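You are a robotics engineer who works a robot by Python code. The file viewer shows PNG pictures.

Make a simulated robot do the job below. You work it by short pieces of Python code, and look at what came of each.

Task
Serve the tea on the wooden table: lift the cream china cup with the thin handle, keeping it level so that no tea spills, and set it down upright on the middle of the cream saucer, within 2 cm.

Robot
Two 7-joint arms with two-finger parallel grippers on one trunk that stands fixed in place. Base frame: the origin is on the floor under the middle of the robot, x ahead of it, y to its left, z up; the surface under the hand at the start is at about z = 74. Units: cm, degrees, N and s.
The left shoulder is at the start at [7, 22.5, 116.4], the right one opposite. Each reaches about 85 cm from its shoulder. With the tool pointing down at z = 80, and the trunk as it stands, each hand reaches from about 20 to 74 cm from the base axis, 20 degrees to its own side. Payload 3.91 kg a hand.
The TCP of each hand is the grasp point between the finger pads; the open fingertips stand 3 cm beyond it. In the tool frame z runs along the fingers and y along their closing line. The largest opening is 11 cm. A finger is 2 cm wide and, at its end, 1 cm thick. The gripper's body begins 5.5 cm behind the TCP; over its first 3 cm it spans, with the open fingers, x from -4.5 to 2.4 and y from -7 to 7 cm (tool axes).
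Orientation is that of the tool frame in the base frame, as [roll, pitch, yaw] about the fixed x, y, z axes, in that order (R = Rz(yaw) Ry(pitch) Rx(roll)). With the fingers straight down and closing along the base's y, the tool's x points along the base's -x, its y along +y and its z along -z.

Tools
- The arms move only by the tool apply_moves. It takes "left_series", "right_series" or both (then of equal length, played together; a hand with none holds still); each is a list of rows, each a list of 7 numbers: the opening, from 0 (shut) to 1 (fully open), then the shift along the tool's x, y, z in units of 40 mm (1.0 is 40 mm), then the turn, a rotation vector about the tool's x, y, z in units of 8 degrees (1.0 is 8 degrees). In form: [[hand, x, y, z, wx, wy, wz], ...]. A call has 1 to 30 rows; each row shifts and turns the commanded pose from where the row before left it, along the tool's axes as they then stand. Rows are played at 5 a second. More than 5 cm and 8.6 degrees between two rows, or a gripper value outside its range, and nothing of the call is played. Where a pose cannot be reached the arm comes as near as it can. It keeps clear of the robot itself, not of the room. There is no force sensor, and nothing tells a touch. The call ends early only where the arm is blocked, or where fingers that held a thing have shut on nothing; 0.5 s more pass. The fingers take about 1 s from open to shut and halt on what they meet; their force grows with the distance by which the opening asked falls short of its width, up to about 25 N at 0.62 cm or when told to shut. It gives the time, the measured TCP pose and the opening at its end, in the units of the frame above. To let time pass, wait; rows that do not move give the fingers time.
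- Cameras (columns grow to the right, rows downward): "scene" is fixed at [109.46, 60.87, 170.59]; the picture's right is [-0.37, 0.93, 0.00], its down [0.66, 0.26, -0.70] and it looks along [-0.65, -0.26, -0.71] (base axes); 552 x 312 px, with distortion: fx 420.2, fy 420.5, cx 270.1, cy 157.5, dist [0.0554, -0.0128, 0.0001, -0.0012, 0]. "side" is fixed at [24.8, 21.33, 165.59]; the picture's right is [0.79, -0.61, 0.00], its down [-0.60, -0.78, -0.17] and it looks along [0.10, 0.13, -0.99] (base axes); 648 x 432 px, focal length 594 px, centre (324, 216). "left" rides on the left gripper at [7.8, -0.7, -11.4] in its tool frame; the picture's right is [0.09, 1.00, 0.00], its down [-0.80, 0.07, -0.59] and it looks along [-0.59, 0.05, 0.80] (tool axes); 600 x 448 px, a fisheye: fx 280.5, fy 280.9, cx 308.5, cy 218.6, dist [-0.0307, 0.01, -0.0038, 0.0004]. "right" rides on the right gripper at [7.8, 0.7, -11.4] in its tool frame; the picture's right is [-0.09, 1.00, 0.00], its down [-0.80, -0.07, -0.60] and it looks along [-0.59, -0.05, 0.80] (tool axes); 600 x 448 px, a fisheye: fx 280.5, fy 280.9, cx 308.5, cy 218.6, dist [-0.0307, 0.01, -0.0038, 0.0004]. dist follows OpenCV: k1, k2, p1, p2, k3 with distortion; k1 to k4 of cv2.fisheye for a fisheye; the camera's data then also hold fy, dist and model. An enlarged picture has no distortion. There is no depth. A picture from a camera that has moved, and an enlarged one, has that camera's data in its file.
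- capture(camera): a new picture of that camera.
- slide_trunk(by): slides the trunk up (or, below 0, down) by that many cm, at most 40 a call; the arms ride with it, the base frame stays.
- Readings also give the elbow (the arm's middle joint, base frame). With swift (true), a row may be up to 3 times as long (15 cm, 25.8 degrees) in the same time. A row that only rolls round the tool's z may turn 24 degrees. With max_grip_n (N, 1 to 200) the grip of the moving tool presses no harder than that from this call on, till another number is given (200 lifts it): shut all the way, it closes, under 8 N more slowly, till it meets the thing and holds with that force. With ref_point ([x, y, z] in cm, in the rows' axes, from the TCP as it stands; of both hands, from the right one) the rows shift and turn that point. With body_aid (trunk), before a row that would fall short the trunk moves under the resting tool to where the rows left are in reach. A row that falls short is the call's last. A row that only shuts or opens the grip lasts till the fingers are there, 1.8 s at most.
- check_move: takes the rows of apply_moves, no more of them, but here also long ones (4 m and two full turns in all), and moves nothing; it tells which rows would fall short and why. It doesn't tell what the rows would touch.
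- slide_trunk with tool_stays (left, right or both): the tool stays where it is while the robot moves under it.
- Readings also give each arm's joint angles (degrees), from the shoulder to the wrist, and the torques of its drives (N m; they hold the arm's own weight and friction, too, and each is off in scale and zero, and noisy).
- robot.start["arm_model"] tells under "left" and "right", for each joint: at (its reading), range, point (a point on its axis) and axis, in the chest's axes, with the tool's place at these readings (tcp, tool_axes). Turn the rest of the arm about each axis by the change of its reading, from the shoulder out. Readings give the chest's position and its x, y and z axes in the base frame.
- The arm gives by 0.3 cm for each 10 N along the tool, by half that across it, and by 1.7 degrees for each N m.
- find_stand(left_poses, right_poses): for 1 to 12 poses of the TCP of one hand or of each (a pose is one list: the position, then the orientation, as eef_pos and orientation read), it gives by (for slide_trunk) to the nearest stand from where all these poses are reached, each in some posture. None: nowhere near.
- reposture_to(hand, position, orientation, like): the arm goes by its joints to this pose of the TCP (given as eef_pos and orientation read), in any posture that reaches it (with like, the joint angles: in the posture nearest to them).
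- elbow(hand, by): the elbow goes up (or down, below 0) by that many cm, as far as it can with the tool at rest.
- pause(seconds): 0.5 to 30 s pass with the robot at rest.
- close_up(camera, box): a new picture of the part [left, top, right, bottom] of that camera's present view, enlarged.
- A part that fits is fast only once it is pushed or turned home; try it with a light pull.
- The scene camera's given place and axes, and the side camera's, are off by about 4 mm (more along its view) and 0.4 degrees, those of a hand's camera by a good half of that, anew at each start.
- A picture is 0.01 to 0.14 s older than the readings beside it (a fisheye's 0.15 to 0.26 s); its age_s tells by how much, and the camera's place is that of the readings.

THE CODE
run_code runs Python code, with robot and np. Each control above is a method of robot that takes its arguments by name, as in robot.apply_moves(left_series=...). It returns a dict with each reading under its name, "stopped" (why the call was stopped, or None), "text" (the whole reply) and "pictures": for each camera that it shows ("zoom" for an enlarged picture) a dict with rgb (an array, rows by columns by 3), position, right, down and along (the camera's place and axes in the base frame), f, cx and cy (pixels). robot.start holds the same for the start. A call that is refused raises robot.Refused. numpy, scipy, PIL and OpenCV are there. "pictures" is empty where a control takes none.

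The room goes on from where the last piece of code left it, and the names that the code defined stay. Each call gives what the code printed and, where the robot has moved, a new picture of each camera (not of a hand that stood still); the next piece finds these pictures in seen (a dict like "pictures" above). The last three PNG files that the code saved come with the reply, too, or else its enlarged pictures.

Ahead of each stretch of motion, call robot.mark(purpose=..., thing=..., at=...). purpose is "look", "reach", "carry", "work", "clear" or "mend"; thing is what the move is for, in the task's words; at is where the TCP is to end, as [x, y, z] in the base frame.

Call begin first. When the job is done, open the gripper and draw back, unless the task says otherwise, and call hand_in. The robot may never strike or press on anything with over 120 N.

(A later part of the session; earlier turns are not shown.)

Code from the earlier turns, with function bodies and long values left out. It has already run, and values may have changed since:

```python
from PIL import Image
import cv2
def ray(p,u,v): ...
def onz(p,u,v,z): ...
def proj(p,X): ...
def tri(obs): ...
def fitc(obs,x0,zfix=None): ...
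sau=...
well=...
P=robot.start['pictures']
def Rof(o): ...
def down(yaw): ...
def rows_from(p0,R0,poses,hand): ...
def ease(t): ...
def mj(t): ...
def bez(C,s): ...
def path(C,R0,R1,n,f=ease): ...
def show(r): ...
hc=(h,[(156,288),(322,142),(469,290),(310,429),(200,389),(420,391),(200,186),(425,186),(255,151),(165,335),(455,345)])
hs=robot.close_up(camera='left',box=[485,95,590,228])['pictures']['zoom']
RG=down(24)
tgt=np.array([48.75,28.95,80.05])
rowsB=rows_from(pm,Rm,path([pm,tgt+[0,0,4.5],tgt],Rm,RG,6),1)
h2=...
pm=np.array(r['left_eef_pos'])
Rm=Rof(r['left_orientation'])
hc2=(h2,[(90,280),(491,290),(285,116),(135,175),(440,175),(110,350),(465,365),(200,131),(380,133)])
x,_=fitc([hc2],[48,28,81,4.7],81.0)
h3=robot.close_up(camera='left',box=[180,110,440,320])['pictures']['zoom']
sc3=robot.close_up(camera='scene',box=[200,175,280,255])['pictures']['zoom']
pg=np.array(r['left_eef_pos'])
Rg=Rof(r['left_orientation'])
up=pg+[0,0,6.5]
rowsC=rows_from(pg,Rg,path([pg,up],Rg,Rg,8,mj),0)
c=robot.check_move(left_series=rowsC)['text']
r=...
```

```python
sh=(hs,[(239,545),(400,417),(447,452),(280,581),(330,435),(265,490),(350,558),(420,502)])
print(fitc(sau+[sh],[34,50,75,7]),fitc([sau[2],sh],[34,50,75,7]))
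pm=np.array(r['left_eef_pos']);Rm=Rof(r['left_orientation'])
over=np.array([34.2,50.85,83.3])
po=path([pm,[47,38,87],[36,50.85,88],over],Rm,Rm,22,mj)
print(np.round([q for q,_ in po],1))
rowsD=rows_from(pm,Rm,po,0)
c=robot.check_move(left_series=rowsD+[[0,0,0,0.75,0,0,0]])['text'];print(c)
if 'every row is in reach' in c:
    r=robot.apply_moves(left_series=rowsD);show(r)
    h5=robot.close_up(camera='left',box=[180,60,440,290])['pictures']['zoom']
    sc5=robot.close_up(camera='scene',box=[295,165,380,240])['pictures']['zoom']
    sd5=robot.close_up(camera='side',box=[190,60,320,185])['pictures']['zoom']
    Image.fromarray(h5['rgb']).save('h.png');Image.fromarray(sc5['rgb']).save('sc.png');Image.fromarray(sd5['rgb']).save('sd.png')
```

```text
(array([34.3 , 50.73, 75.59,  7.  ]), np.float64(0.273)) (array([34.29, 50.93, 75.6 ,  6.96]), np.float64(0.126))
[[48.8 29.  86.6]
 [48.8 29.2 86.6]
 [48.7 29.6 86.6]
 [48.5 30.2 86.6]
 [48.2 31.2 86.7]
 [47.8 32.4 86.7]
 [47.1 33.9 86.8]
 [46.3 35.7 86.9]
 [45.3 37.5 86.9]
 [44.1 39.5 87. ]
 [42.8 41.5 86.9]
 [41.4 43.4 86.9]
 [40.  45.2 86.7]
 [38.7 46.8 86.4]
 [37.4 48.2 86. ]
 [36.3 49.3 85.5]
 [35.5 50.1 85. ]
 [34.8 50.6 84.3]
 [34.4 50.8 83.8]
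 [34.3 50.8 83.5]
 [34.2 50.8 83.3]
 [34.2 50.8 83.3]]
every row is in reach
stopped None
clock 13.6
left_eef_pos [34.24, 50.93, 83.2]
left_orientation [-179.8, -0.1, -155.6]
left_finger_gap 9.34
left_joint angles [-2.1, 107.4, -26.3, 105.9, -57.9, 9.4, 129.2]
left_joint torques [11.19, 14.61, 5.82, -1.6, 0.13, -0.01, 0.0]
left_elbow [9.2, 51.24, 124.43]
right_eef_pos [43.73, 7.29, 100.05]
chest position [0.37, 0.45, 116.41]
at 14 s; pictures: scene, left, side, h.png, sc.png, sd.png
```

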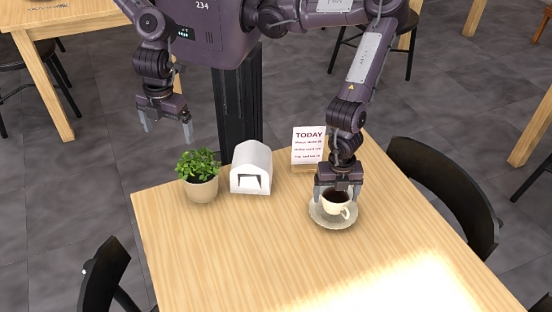

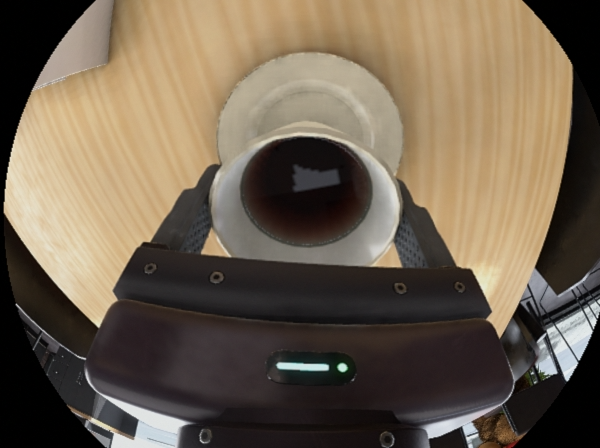

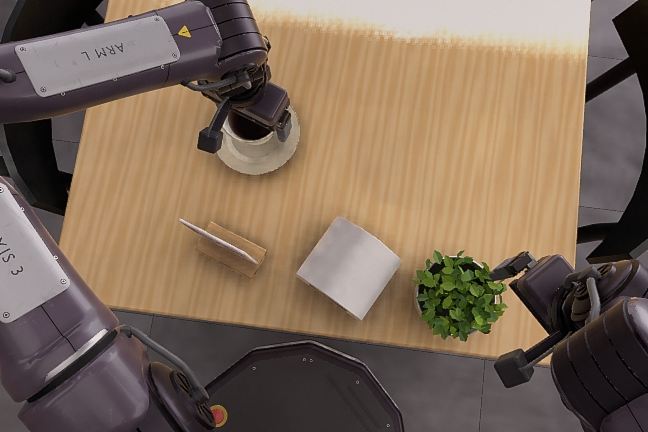

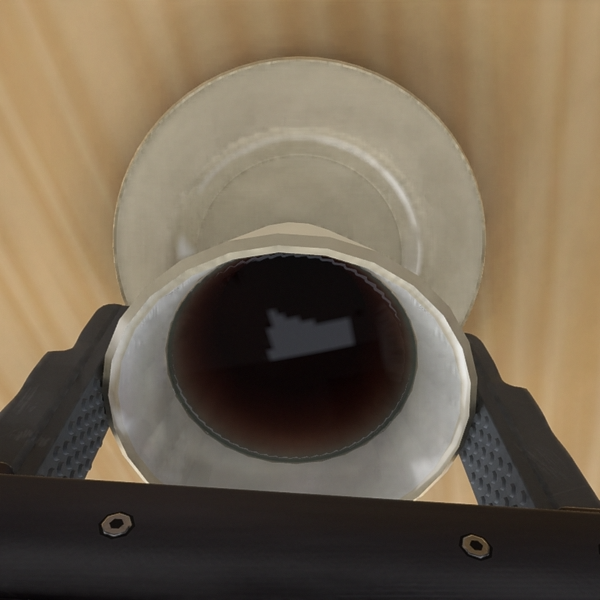

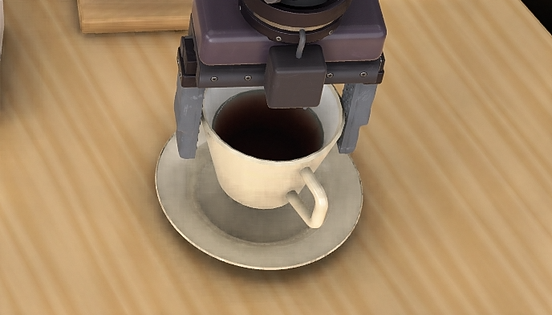

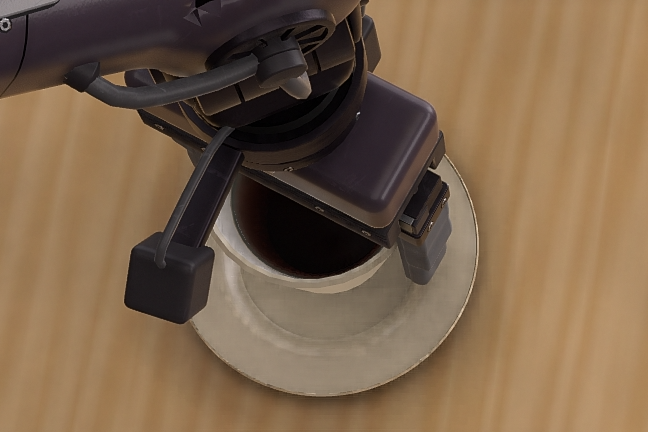

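```python
s5=(h5,[(113,232),(304,56),(486,238),(160,112),(440,121),(225,71),(380,76),(125,298),(470,310),(128,165),(473,175)])
w5=(h5,[(300,153),(200,228),(401,245),(240,172),(365,178)])
print('saucer',fitc([s5,sau[2]],[34,50,75,7]),fitc([s5,sau[2],sh],[34,50,75,7]))
for z in (75,75.5,76): print(z,fitc([s5],[34,50,75,7],z))
print('well',fitc([w5,well[2]],[34,50,74,4]))
for z in (74,74.5,75): print(z,fitc([w5],[34,50,74,4],z))
c5=(h5,[(105,380),(477,392),(285,234),(150,287),(430,290),(118,440),(455,455),(205,250),(375,252)])
for z in (83.7,84,84.3): print(z,fitc([c5],[34,50,84,4.7],z))
# table height by texture match between left-camera views
def ortho(p,z,xs,ys):
    X=np.array([[x,y,z] for x in xs for y in ys]);uv=proj(p,X).reshape(len(xs),len(ys),2).astype(np.float32)
    g=cv2.remap(p['rgb'][...,2].astype(np.float32),uv[...,0],uv[...,1],cv2.INTER_LINEAR)
    g=cv2.GaussianBlur(g,(0,0),1.5)-cv2.GaussianBlur(g,(0,0),10);return (g-g.mean())/g.std()
xs=np.arange(28,38,.1);ys=np.arange(61,70,.1)
print([(round(z,1),round(float((ortho(P['left'],z,xs,ys)*ortho(seen['left'],z,xs,ys)).mean()),2)) for z in np.arange(72.6,75.5,.2)])
# cup base and well in the scene camera
b5=(sc5,[(222,190),(235,201),(262,209),(285,205)])
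for z in (76.5,77,77.5): print('base',z,fitc([b5],[34,50,77,3],z))
for z in (74,74.3,74.6): print('well scene',z,fitc([well[0]],[34,50,74,4],z))
```

```text
saucer (array([34.31, 51.02, 75.33,  7.08]), np.float64(0.067)) (array([34.24, 50.98, 75.55,  6.99]), np.float64(0.111))
75 (array([34.37, 51.11, 75.  ,  7.19]), np.float64(0.045))
75.5 (array([34.19, 51.01, 75.  ,  7.  ]), np.float64(0.044))
76 (array([ 34.02,  50.91, 171.68,   6.82]), np.float64(0.042))
well (array([34.36, 51.06, 73.92,  4.16]), np.float64(0.048))
74 (array([34.32, 51.09, 74.  ,  4.17]), np.float64(0.014))
74.5 (array([ 34.15,  50.99, 169.64,   4.07]), np.float64(0.013))
75 (array([ 33.99,  50.9 , 169.64,   3.97]), np.float64(0.013))
83.7 (array([34.82, 51.11, 84.  ,  4.79]), np.float64(0.021))
84 (array([34.62, 51.  , 84.  ,  4.66]), np.float64(0.021))
84.3 (array([ 34.42,  50.89, -19.6 ,   4.53]), np.float64(0.02))
[(np.float64(72.6), -0.12), (np.float64(72.8), -0.08), (np.float64(73.0), -0.04), (np.float64(73.2), 0.01), (np.float64(73.4), 0.05), (np.float64(73.6), 0.1), (np.float64(73.8), 0.14), (np.float64(74.0), 0.18), (np.float64(74.2), 0.21), (np.float64(74.4), 0.24), (np.float64(74.6), 0.25), (np.float64(74.8), 0.26), (np.float64(75.0), 0.26), (np.float64(75.2), 0.24), (np.float64(75.4), 0.22)]
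base 76.5 (array([34.4 , 50.27, 77.  ,  3.05]), np.float64(0.001))
base 77 (array([34.8 , 50.33, 80.05,  3.04]), np.float64(0.001))
base 77.5 (array([35.2 , 50.38, 77.  ,  3.02]), np.float64(0.001))
well scene 74 (array([34.19, 50.3 , 74.  ,  4.07]), np.float64(0.038))
well scene 74.3 (array([34.42, 50.33, 74.73,  4.05]), np.float64(0.038))
well scene 74.6 (array([34.66, 50.37, 74.32,  4.04]), np.float64(0.038))
at 14 s; pictures: none, as the robot has not moved
```

```python
pm=np.array(r['left_eef_pos']);Rm=Rof(r['left_orientation'])
pl=np.array([33.98,50.92,80.42])
rowsE=rows_from(pm,Rm,path([pm,pl+[0,0,1.5],pl],Rm,Rm,7,mj),0)
r=robot.apply_moves(left_series=rowsE);show(r)
h6=robot.close_up(camera='left',box=[180,60,440,290])['pictures']['zoom']
sc6=robot.close_up(camera='scene',box=[295,165,380,240])['pictures']['zoom']
sd6=robot.close_up(camera='side',box=[190,60,320,185])['pictures']['zoom']
Image.fromarray(h6['rgb']).save('h.png');Image.fromarray(sc6['rgb']).save('sc.png');Image.fromarray(sd6['rgb']).save('sd.png')
```

```text
stopped None
clock 15.2
left_eef_pos [34.28, 50.79, 80.58]
left_orientation [-179.7, 0.1, -155.6]
left_finger_gap 9.34
left_joint angles [-5.1, 103.4, -25.2, 104.0, -57.1, 6.1, 127.8]
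left_joint torques [10.23, 13.0, 4.88, -1.34, 0.11, -0.1, 0.02]
left_elbow [9.23, 52.01, 122.27]
right_eef_pos [43.68, 7.25, 100.07]
chest position [0.33, 0.4, 116.42]
at 15 s; pictures: scene, left, side, h.png, sc.png, sd.png
```

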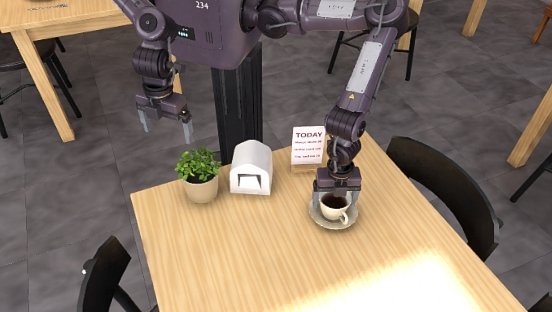

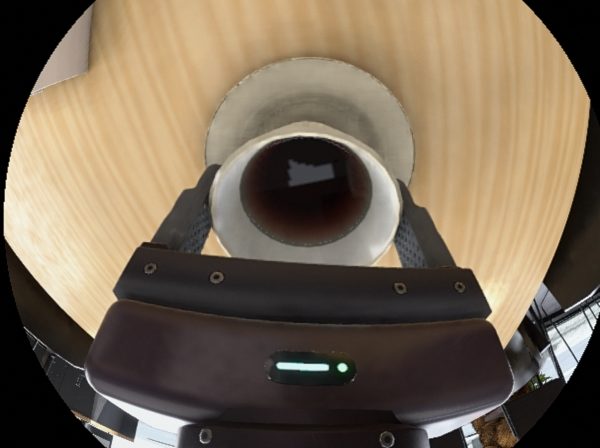

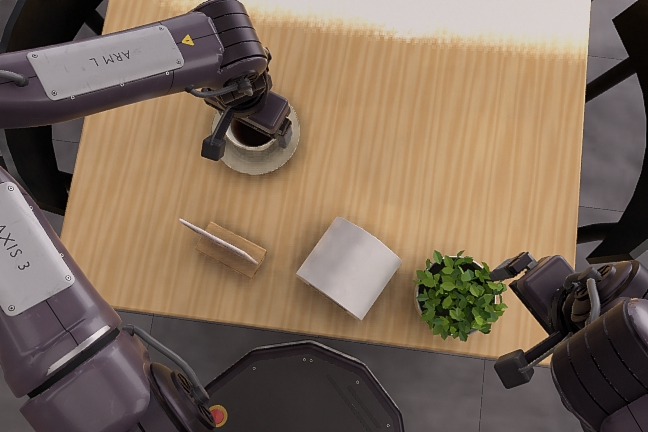

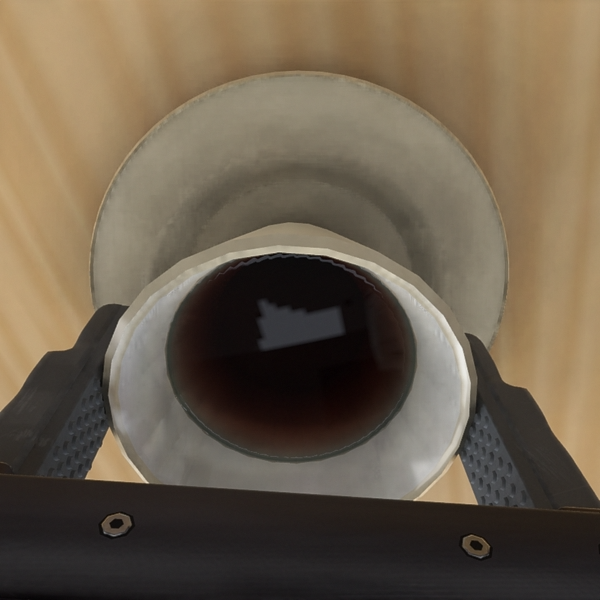

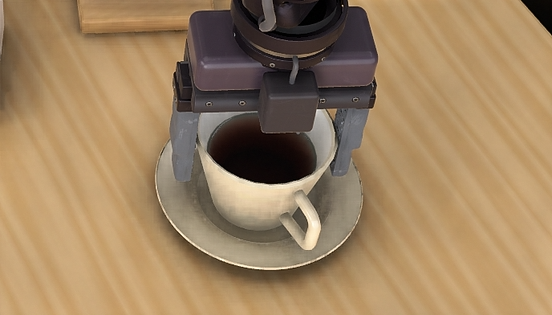

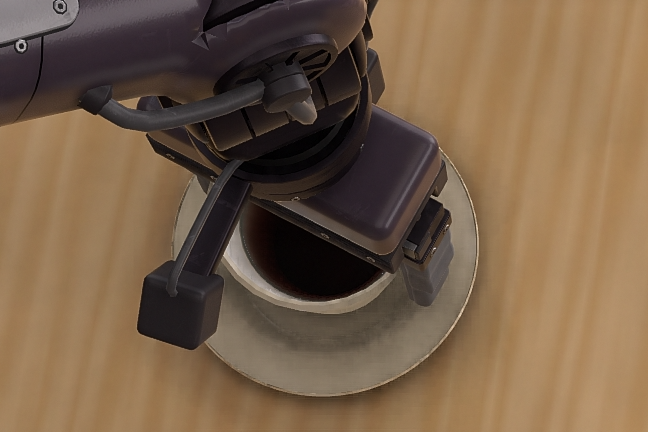

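```python
pm=np.array(r['left_eef_pos']);Rm=Rof(r['left_orientation'])
end=pm+[0,0,20]
robot.mark(purpose='clear',thing='cream china cup',at=[float(v) for v in end])
rowsF=[[1,0,0,0,0,0,0]]+rows_from(pm,Rm,path([pm,end],Rm,Rm,12,mj),1)
c=robot.check_move(left_series=rowsF)['text'];print(c)
if 'every row is in reach' in c:
    r=robot.apply_moves(left_series=rowsF);show(r)
    h7=robot.close_up(camera='left',box=[245,25,385,160])['pictures']['zoom']
    sc7=robot.close_up(camera='scene',box=[295,165,380,240])['pictures']['zoom']
    sd7=robot.close_up(camera='side',box=[190,60,320,185])['pictures']['zoom']
    Image.fromarray(h7['rgb']).save('h.png');Image.fromarray(sc7['rgb']).save('sc.png');Image.fromarray(sd7['rgb']).save('sd.png')
```

```text
every row is in reach
stopped None
clock 18.5
left_eef_pos [34.01, 50.8, 100.46]
left_orientation [-179.7, 0.0, -155.6]
left_finger_gap 10.96
left_joint angles [12.2, 126.7, -22.8, 110.2, -69.0, 30.9, 129.1]
left_joint torques [8.61, 11.81, 4.54, -3.99, 0.09, 0.01, 0.05]
left_elbow [5.49, 47.17, 133.9]
right_eef_pos [43.7, 7.27, 100.05]
chest position [0.27, 0.2, 116.43]
at 19 s; pictures: scene, left, side, h.png, sc.png, sd.png
```

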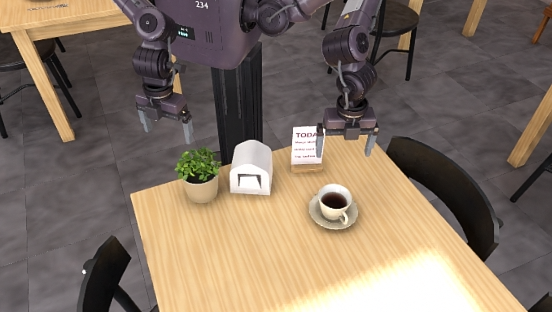

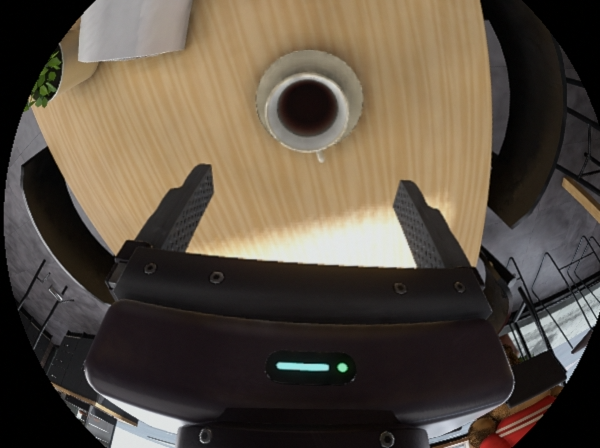

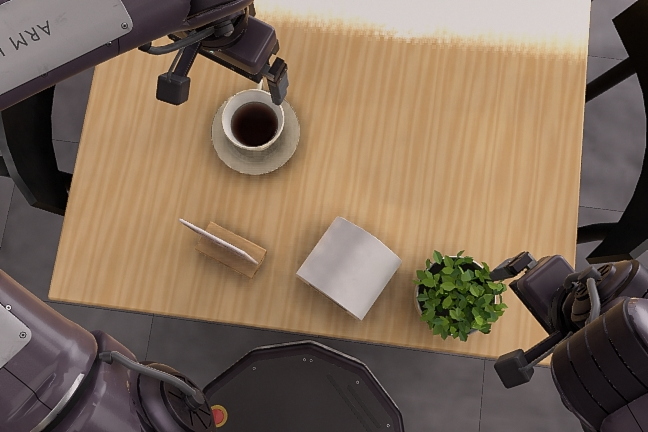

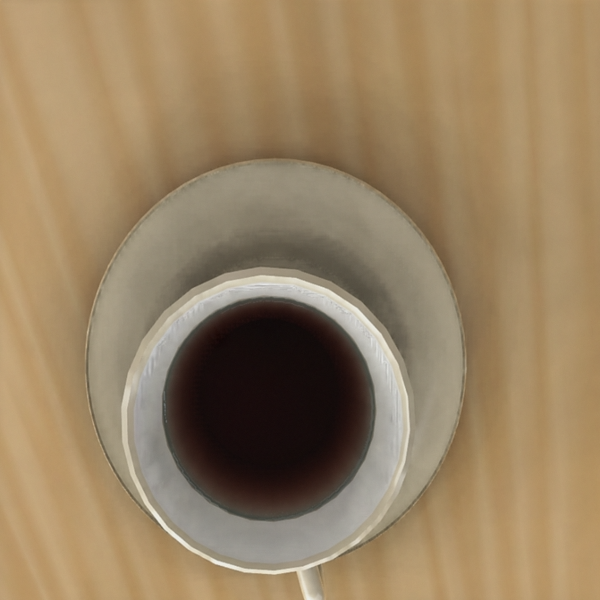

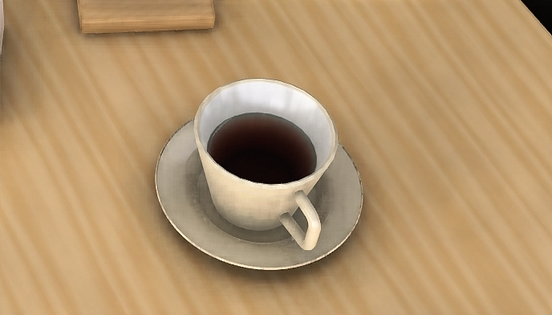

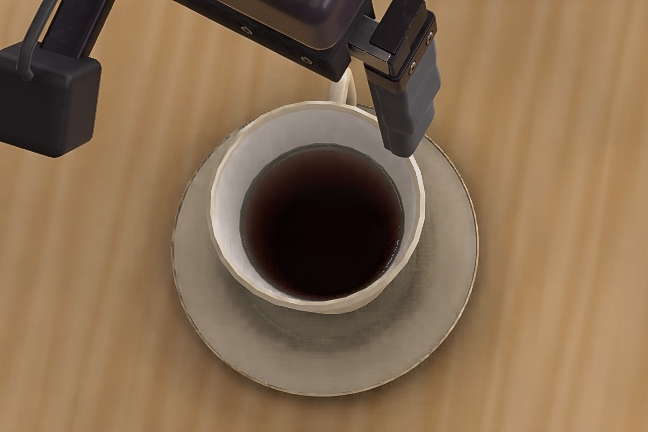

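```python
cf=[(h7,[(121,415),(270,267),(411,420),(272,574),(165,309),(372,312),(165,532),(372,530)]),
(sc7,[(194,128),(262,78),(338,133),(265,186)]),
(sd7,[(208,210),(318,101),(426,208),(318,313),(240,132),(240,283),(395,282)])]
sf=[(h7,[(85,365),(277,158),(466,365),(140,220),(412,220),(120,483),(430,485)]),
(sc7,[(155,180),(363,192),(265,270),(185,238),(335,247)]),
(sd7,[(171,245),(479,245),(325,397),(216,352),(435,352),(215,148)])]
a=fitc(cf,[34,50,81,4.7]);b=fitc(sf,[34,50,75,7]);print(a,b,np.linalg.norm(a[0][:2]-b[0][:2]))
for c_,s_ in zip(cf,sf): print(fitc([c_],[34,50,81,4.7],a[0][2])[0][:2]-fitc([s_],[34,50,75,7],b[0][2])[0][:2])
tf=[(h7,[(163,408),(270,296),(375,408),(270,521)]),(sc7,[(207,152),(262,112),(317,155)]),(sd7,[(240,222),(322,143),(405,222),(322,301)])]
print('tea',fitc(tf,[34,50,79,3.7]))
```

```text
(array([34.47, 50.67, 81.07,  4.74]), np.float64(0.276)) (array([34.2 , 50.77, 75.31,  7.04]), np.float64(0.301)) 0.28792360097775616
[ 0.24 -0.18]
[ 0.17 -0.07]
[ 0.21 -0.19]
tea (array([34.47, 50.65, 78.66,  3.65]), np.float64(0.294))
at 19 s; pictures: none, as the robot has not moved
```

Request:
hand_in()

```text
Handed in.
```

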